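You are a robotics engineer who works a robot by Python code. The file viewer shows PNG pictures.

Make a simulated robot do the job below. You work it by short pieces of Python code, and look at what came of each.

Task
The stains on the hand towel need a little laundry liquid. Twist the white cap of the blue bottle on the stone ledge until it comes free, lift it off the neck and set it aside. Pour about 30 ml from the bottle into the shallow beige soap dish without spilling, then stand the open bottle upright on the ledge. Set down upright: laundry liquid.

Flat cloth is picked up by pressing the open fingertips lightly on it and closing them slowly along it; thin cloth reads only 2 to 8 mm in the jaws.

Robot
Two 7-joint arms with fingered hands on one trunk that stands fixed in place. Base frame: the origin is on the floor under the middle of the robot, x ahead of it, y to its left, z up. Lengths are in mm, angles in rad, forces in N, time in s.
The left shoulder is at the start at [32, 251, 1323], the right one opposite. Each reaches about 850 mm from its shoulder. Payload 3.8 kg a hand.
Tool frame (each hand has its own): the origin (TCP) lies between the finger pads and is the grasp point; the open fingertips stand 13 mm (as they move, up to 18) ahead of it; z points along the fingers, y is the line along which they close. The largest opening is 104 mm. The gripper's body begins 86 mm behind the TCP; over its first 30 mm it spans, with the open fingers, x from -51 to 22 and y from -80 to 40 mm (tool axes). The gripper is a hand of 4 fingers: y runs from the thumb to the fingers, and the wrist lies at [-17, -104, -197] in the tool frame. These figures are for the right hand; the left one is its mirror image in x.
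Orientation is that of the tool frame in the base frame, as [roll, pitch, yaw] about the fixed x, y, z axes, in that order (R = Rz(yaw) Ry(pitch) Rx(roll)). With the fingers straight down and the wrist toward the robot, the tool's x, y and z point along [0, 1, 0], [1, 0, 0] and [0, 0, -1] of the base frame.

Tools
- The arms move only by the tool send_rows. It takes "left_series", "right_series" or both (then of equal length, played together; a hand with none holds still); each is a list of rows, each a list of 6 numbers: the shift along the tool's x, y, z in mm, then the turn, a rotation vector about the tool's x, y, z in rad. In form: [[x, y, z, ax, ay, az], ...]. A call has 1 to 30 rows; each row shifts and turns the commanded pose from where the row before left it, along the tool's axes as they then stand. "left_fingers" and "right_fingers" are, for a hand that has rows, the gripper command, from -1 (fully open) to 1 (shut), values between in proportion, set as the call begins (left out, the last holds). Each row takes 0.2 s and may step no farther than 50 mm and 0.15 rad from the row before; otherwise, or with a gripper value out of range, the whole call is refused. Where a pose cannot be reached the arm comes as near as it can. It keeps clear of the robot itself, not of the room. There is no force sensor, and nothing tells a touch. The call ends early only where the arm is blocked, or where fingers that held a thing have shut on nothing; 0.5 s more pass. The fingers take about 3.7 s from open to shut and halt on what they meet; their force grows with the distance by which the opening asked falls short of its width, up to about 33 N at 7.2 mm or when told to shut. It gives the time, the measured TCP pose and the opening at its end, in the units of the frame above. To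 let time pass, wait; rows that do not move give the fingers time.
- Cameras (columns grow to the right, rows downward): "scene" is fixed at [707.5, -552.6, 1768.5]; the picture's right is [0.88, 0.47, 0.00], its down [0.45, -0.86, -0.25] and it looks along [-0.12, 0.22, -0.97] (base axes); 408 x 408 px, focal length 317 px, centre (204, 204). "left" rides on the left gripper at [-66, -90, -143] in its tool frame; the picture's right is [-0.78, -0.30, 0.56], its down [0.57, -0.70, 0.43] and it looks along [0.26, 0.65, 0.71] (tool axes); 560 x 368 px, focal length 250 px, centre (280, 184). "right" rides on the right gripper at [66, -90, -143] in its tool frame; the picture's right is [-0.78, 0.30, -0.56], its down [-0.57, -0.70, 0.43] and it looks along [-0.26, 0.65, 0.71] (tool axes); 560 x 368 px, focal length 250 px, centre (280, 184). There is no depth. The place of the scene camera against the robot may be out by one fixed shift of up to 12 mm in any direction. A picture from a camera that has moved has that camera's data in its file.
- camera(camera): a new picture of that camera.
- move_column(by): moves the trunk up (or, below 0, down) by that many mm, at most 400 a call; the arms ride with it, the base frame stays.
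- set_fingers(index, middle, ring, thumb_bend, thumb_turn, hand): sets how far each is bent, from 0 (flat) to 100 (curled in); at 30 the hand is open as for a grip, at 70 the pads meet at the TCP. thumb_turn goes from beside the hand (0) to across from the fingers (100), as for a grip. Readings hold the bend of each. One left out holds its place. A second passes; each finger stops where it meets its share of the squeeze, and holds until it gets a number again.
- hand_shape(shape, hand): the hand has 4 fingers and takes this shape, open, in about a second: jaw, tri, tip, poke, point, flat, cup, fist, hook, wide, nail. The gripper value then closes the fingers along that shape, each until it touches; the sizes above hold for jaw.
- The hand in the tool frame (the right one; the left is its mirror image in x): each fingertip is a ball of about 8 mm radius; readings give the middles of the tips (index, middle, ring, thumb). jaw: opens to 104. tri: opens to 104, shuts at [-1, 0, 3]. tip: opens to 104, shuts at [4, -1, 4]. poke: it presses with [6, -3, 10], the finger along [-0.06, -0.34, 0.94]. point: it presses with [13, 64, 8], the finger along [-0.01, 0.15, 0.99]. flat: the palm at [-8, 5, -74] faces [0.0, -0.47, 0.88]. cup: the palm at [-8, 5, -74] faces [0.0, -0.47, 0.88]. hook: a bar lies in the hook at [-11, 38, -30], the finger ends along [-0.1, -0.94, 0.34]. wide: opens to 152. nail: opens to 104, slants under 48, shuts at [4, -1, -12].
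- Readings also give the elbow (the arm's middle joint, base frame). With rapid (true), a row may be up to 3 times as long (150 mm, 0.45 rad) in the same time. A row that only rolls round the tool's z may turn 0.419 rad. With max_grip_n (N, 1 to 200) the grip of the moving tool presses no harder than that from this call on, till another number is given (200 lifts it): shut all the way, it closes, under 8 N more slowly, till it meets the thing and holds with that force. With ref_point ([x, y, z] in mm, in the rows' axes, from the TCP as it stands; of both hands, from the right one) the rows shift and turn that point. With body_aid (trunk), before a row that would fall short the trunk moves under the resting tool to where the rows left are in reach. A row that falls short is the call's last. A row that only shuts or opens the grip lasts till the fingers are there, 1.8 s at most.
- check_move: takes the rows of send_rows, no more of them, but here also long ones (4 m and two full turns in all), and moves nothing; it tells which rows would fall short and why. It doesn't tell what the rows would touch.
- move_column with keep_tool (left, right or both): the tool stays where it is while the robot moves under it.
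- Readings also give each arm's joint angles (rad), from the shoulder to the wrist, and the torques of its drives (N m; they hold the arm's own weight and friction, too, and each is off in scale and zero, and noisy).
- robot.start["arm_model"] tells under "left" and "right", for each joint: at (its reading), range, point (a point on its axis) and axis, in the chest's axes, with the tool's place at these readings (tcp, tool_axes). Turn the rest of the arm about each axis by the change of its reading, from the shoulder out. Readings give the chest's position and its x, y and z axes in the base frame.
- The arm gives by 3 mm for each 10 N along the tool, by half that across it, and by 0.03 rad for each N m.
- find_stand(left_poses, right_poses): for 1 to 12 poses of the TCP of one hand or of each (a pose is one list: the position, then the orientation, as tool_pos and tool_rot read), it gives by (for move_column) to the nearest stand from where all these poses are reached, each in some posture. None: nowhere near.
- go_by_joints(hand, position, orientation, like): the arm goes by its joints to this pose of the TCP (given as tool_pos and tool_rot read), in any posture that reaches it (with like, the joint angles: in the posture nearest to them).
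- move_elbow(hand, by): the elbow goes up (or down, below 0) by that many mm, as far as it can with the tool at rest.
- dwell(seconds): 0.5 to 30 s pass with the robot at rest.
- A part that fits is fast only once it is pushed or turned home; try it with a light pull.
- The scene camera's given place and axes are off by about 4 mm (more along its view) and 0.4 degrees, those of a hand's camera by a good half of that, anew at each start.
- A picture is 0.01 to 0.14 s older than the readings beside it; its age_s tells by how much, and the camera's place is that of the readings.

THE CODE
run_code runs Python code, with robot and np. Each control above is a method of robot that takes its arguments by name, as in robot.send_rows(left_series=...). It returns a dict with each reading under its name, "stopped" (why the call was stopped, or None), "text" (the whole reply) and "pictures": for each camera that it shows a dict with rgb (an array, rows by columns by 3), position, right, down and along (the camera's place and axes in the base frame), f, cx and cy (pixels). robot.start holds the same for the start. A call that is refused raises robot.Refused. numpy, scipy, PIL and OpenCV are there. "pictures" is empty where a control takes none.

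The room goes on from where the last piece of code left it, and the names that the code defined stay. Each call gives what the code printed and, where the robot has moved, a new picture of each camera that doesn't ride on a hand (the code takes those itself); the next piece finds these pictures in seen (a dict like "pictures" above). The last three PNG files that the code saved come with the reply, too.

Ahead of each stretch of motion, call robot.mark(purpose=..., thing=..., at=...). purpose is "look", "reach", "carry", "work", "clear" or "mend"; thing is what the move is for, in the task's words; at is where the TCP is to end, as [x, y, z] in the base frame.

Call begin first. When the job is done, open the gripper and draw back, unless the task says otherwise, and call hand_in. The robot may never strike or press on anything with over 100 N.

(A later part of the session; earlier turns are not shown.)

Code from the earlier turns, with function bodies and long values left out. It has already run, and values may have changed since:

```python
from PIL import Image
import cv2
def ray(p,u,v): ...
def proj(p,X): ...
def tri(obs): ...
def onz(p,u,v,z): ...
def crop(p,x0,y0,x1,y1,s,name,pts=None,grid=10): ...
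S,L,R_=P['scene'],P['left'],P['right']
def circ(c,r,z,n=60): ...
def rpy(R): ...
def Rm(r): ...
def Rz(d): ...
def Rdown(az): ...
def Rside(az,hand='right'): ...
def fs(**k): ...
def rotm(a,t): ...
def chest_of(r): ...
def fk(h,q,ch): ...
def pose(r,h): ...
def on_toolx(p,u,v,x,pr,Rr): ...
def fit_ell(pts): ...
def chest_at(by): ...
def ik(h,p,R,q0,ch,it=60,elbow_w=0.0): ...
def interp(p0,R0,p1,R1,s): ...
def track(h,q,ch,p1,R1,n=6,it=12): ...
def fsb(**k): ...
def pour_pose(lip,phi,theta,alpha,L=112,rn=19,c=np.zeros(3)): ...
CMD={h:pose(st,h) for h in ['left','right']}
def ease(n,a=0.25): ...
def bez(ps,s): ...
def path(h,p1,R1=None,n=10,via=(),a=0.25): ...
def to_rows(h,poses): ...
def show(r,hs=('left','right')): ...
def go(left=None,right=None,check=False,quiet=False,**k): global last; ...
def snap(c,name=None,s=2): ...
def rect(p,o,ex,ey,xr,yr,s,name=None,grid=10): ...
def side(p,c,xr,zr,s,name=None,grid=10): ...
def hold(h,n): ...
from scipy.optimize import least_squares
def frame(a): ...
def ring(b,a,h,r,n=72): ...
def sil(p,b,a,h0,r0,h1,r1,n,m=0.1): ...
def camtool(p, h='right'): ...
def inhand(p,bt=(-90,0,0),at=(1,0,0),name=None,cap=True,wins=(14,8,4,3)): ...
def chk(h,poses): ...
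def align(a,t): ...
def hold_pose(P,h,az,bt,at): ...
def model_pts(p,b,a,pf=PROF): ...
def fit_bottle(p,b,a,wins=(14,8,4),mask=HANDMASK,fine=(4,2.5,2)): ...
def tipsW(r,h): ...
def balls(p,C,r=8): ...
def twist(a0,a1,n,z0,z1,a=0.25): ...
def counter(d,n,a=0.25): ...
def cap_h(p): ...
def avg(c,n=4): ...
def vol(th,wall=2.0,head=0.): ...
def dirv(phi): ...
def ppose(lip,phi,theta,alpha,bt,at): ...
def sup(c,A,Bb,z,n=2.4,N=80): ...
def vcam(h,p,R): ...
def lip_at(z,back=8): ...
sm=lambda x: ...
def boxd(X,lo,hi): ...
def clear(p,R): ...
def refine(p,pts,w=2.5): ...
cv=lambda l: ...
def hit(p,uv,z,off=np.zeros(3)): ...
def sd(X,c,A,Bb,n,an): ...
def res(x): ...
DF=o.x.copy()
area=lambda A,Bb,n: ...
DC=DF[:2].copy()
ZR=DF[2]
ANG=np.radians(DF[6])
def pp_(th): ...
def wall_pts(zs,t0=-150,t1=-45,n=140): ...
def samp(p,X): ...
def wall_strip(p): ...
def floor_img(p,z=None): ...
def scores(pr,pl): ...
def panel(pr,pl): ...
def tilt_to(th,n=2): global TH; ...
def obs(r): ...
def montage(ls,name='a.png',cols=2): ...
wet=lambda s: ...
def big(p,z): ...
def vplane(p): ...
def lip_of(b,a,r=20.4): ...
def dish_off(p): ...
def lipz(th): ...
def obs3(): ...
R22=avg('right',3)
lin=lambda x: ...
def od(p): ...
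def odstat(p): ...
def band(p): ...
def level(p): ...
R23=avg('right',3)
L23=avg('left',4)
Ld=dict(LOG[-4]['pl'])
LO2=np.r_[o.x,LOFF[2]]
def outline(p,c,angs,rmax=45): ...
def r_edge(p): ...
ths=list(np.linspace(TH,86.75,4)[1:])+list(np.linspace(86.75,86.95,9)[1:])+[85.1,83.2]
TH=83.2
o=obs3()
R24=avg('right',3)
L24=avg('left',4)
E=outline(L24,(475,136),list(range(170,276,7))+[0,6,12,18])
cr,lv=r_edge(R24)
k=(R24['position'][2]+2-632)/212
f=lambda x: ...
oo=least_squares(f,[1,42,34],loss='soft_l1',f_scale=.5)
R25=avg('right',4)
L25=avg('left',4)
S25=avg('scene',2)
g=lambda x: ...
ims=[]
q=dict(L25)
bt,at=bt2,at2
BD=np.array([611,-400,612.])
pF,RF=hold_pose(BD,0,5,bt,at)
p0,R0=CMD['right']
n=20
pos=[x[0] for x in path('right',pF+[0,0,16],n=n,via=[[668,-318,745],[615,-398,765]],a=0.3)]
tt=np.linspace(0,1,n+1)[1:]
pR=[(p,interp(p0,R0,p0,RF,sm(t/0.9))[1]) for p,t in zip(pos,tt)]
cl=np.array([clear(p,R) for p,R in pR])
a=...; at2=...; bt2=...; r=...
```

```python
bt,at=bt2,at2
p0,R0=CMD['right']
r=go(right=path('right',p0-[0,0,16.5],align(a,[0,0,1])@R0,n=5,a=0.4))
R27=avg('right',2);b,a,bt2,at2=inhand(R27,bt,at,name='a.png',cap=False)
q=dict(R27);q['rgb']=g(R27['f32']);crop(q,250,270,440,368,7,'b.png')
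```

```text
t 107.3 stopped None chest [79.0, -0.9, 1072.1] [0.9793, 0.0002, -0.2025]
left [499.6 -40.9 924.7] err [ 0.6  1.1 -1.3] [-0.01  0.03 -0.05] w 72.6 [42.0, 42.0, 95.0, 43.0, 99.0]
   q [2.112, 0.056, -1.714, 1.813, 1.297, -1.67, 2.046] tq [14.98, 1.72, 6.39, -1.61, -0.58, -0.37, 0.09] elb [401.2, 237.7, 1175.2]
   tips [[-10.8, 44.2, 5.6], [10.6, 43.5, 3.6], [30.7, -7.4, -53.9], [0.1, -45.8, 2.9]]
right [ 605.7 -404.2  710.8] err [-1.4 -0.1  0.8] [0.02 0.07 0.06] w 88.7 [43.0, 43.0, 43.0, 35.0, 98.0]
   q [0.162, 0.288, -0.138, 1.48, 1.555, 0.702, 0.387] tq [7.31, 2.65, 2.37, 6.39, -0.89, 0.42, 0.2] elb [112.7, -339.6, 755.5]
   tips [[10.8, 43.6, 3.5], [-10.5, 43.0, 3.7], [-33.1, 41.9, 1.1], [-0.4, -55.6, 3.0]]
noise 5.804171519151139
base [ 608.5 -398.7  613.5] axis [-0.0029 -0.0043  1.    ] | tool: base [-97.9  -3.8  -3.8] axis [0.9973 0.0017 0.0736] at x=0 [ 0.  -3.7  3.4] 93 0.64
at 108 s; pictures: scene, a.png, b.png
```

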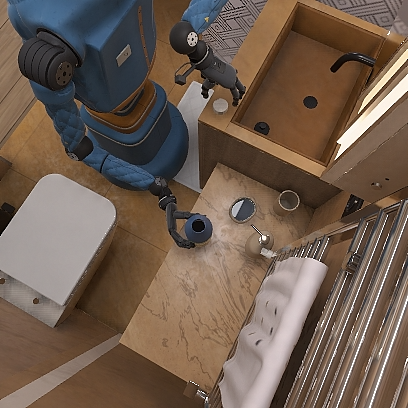

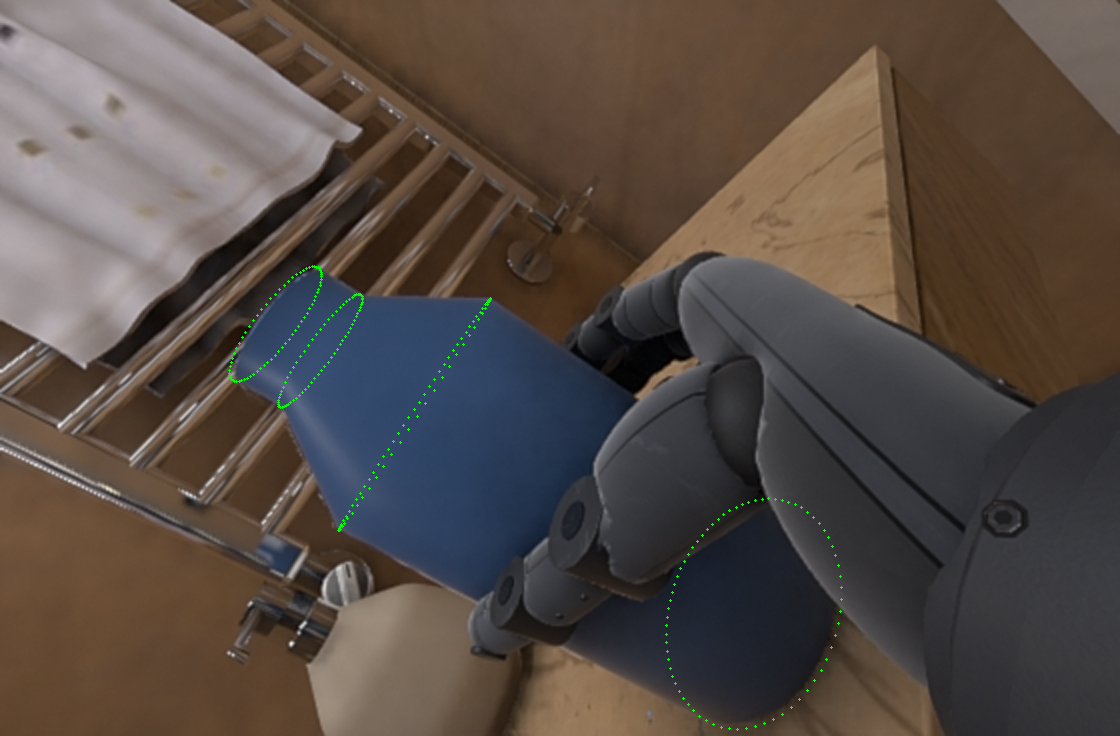

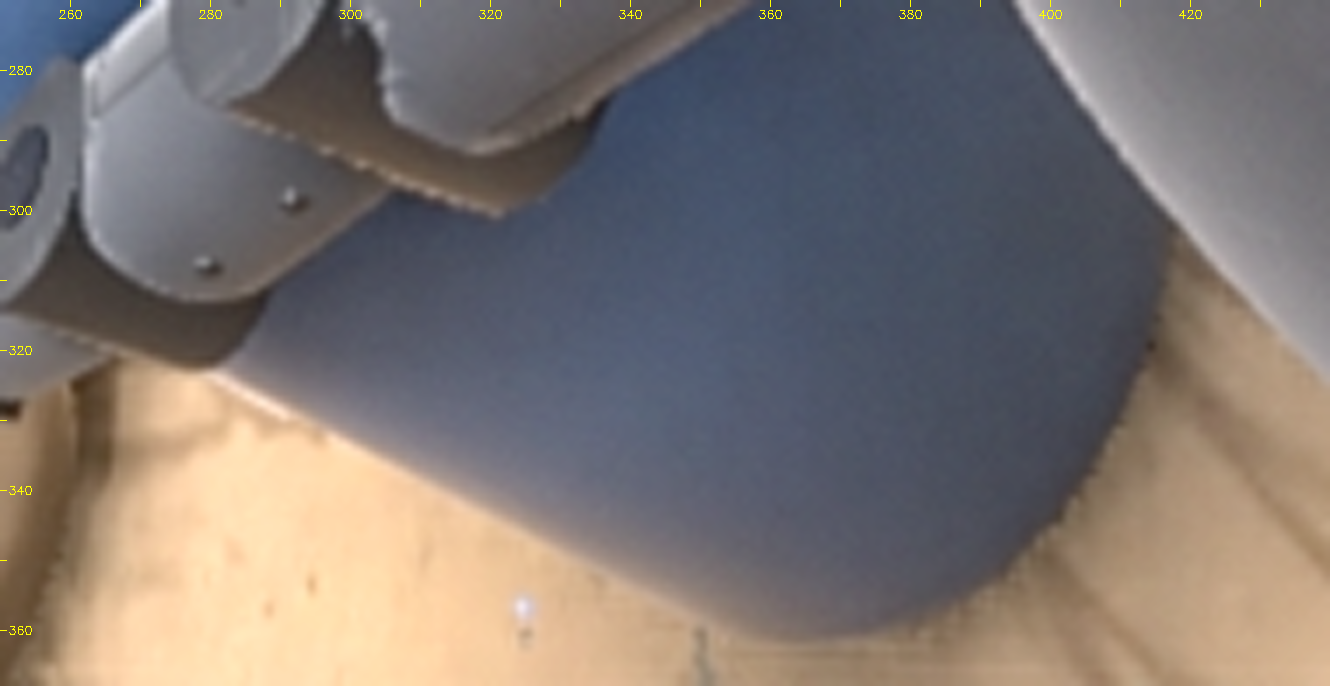

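```python
p0,R0=CMD['right'];pB=p0-dirv(5)*125+[0,0,20]
robot.mark(purpose='clear',thing='open blue bottle',at=pB.round().tolist())
r=go(right=hold('right',1),right_fingers=-1,quiet=True);print(r['right_grip_width'],r['right_fingertips'])
pR=path('right',pB,n=7,a=0.35);print(chk('right',pR))
if r['right_grip_width']>120:
    r=go(right=pR)
R28=snap('right');b,a,n_,e=fit_bottle(R28,[608.5,-399,612.5],[0,0,1]);print(b,a,n_,e)
crop(R28,0,0,560,368,2,'a.png',grid=0);L28=snap('left','b.png');S28=snap('scene')
Image.fromarray(np.hstack([crop(p,160,80,320,280,5,'c.png',grid=0) for p in [S,S28]])).save('c.png')
```

```text
151.2 [[15.2, 82.7, -14.0], [-10.9, 83.2, -13.2], [-36.9, 83.1, -14.7], [0.4, -83.9, -14.3]]
every row is in reach
t 111.2 stopped None chest [77.4, -1.2, 1073.8] [0.9795, 0.0003, -0.2016]
left [499.8 -41.  924.5] err [ 0.8  1.  -1.5] [-0.01  0.03 -0.05] w 72.6 [42.0, 42.0, 95.0, 43.0, 99.0]
   q [2.108, 0.054, -1.716, 1.81, 1.295, -1.669, 2.044] tq [15.28, 1.46, 6.55, -1.32, -0.57, -0.45, 0.12] elb [403.5, 240.2, 1170.7]
   tips [[-10.8, 44.2, 5.6], [10.6, 43.5, 3.6], [30.7, -7.4, -53.9], [0.1, -45.8, 2.9]]
right [ 481.2 -415.3  731.2] err [-1.4 -0.3  1.2] [0.25 0.41 0.19] w 151.2 [14.0, 16.0, 13.0, 0.0, 96.0]
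   q [-0.248, 0.353, -0.051, 1.868, 1.58, 0.744, 0.389] tq [2.28, 3.92, 2.76, 5.73, -0.98, 0.56, 0.06] elb [-10.8, -360.9, 781.9]
   tips [[15.2, 82.7, -14.0], [-10.9, 83.2, -13.2], [-36.9, 83.1, -14.7], [0.4, -83.9, -14.3]]
[ 607.0241975  -399.48852745  614.18634105] [0.00206747 0.00463909 0.9999871 ] 98 0.42700391639888535
at 111 s; pictures: scene, a.png, b.png, c.png
```

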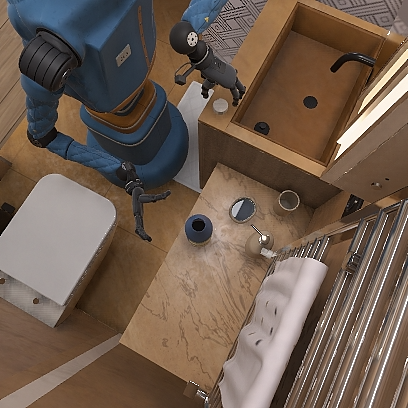

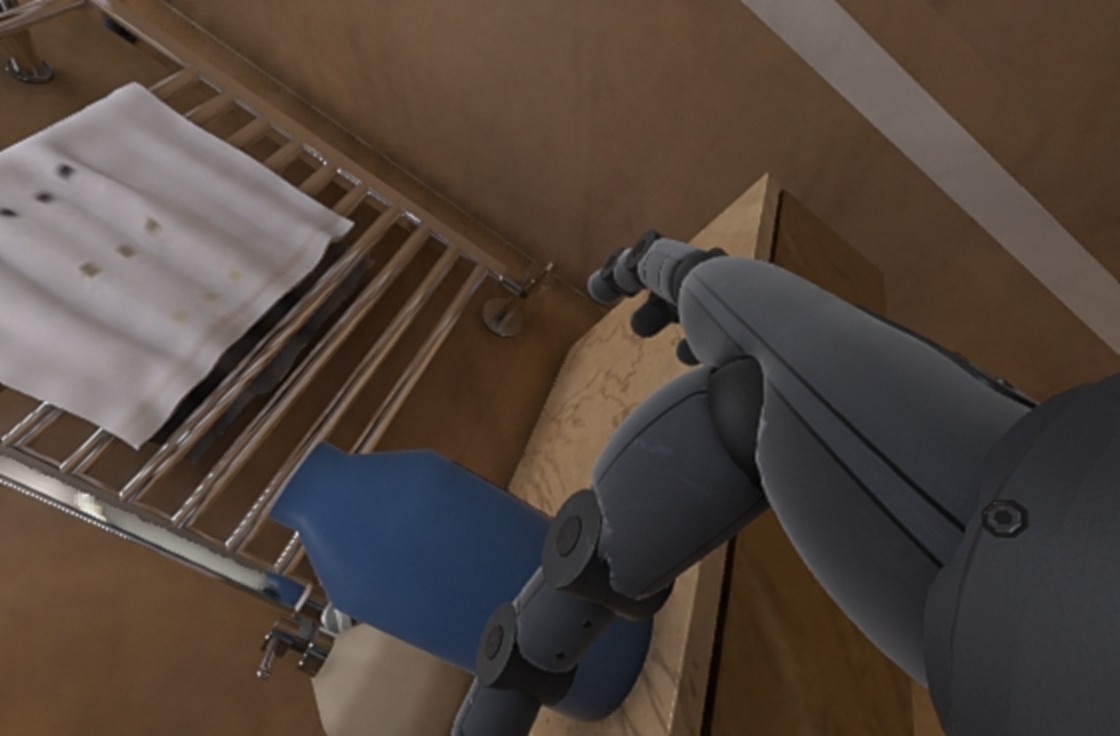

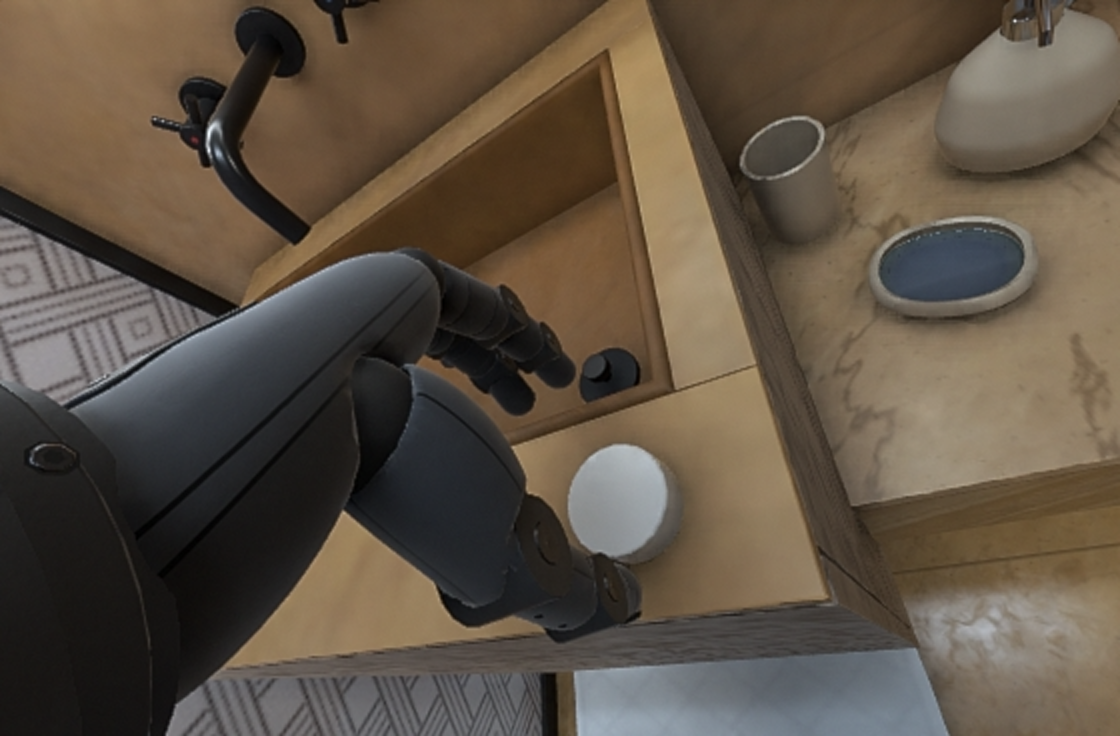

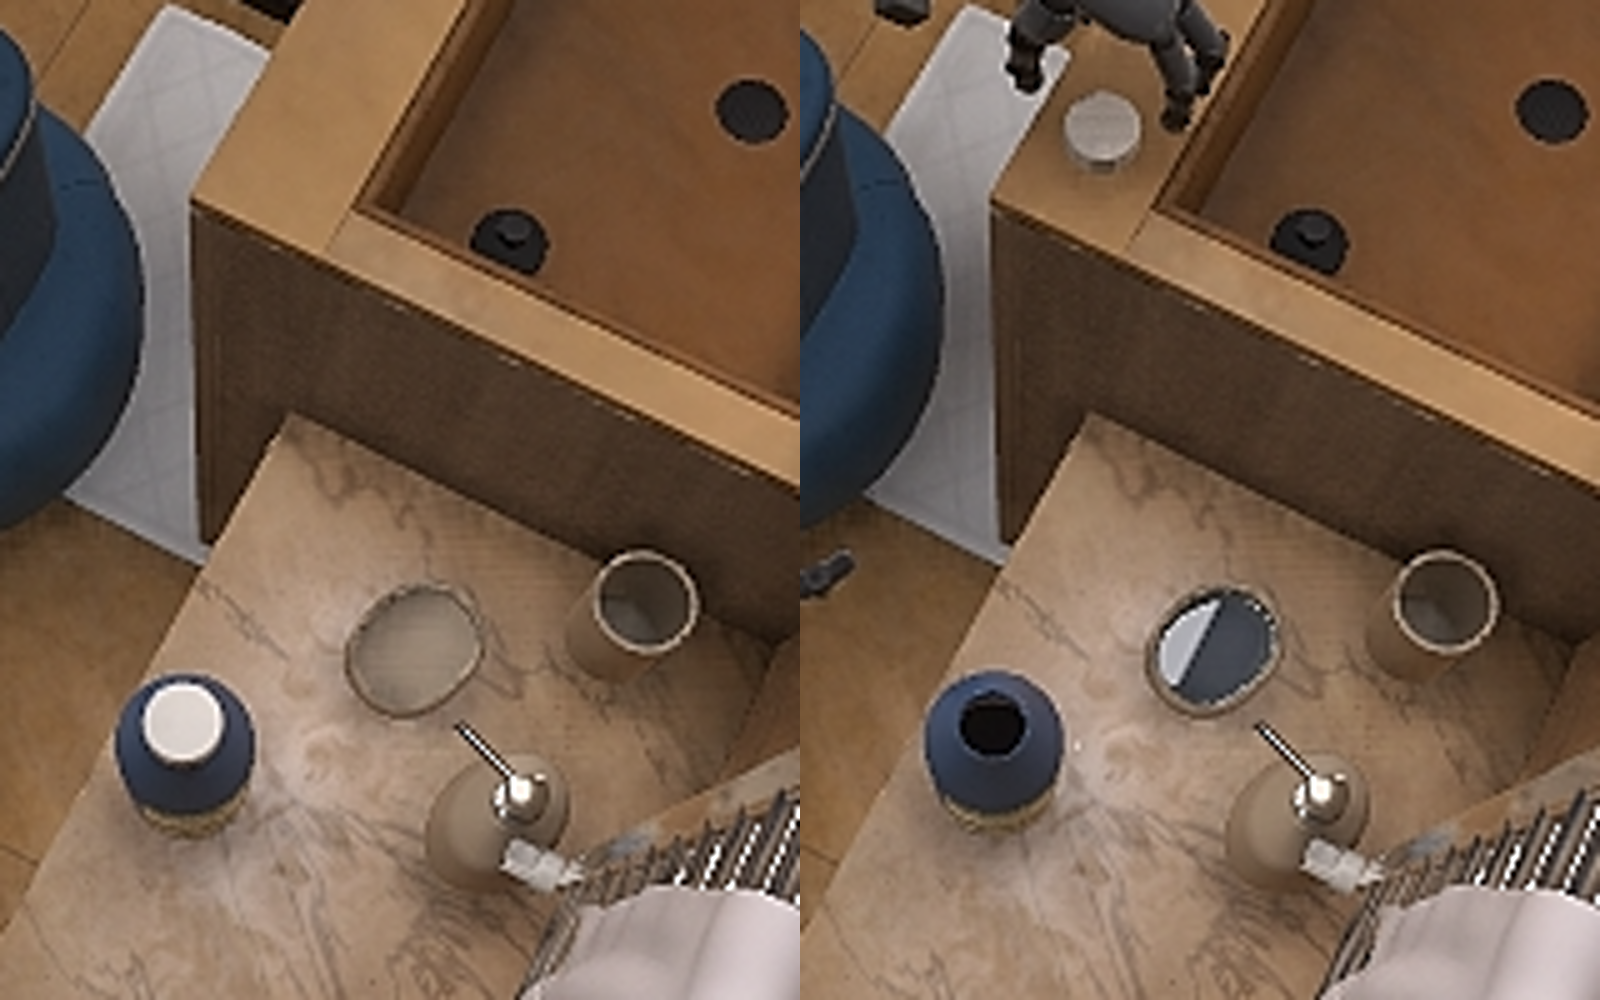

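```python
robot.mark(purpose='clear',thing='white cap',at=[460,-15,975])
pL=path('left',[460,-15,975],n=5,a=0.4);t_=chk('left',pL);print(t_)
if 'fall short' not in t_: r=go(left=pL,left_fingers=-1)
L29=snap('left','a.png')
```

```text
every row is in reach
t 112.7 stopped None chest [77.3, -1.1, 1073.8] [0.9795, 0.0002, -0.2016]
left [458.9 -13.8 976.6] err [-1.1  1.2  1.6] [-0.01  0.03 -0.05] w 96.3 [32.0, 30.0, 95.0, 35.0, 98.0]
   q [2.197, 0.141, -1.602, 1.965, 1.414, -1.77, 2.084] tq [14.61, 1.54, 6.37, -1.64, -0.5, -0.59, 0.09] elb [388.3, 267.4, 1202.9]
   tips [[-11.9, 56.9, 4.0], [10.7, 58.5, 3.7], [30.7, -7.4, -53.9], [-0.1, -60.4, 1.2]]
right [ 481.6 -415.4  731. ] err [-1.  -0.4  1. ] [0.27 0.29 0.13] w 151.2 [14.0, 16.0, 13.0, 0.0, 96.0]
   q [-0.244, 0.353, -0.052, 1.864, 1.578, 0.744, 0.391] tq [1.77, 3.13, 2.81, 6.3, -0.89, 0.47, -0.01] elb [-10.8, -360.9, 781.9]
   tips [[15.2, 82.7, -14.0], [-10.9, 83.2, -13.2], [-36.9, 83.1, -14.7], [0.4, -83.9, -14.3]]
at 114 s; pictures: scene, a.png
```

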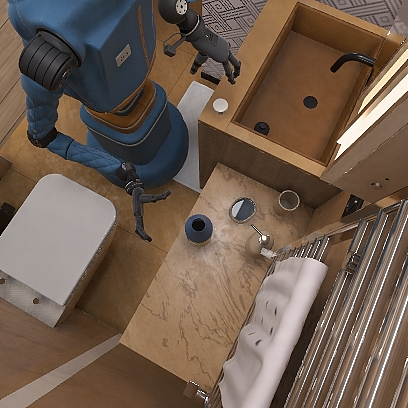

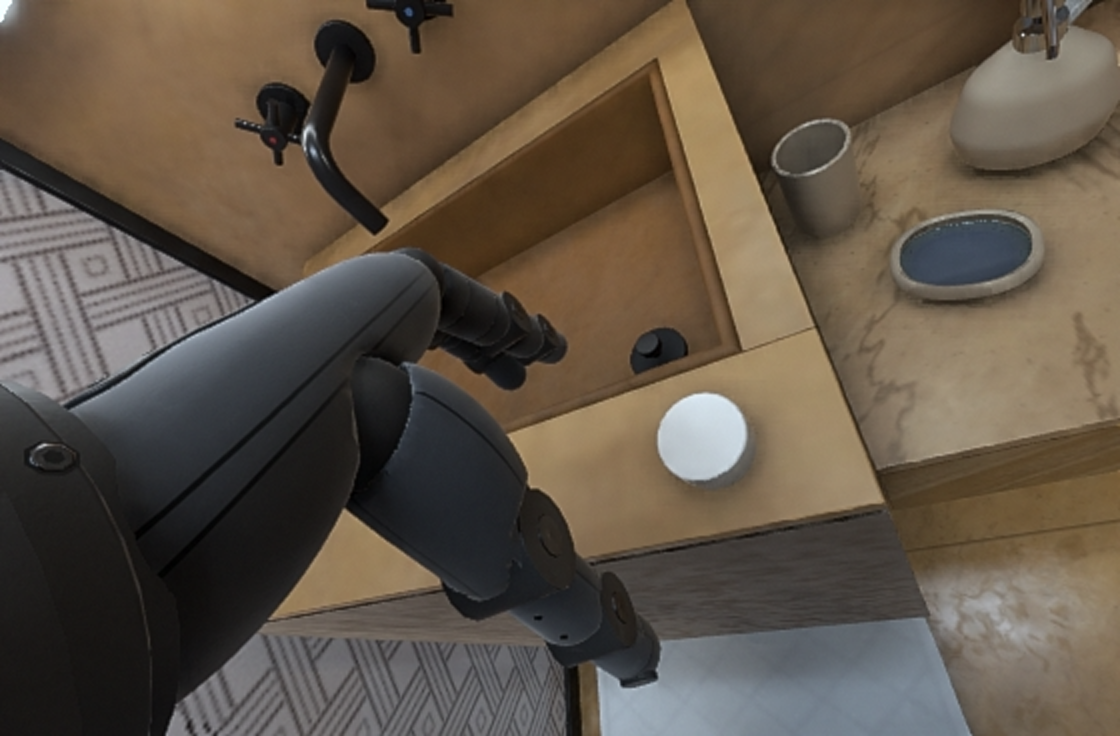

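Request:
hand_in()

```text
Handed in.
```

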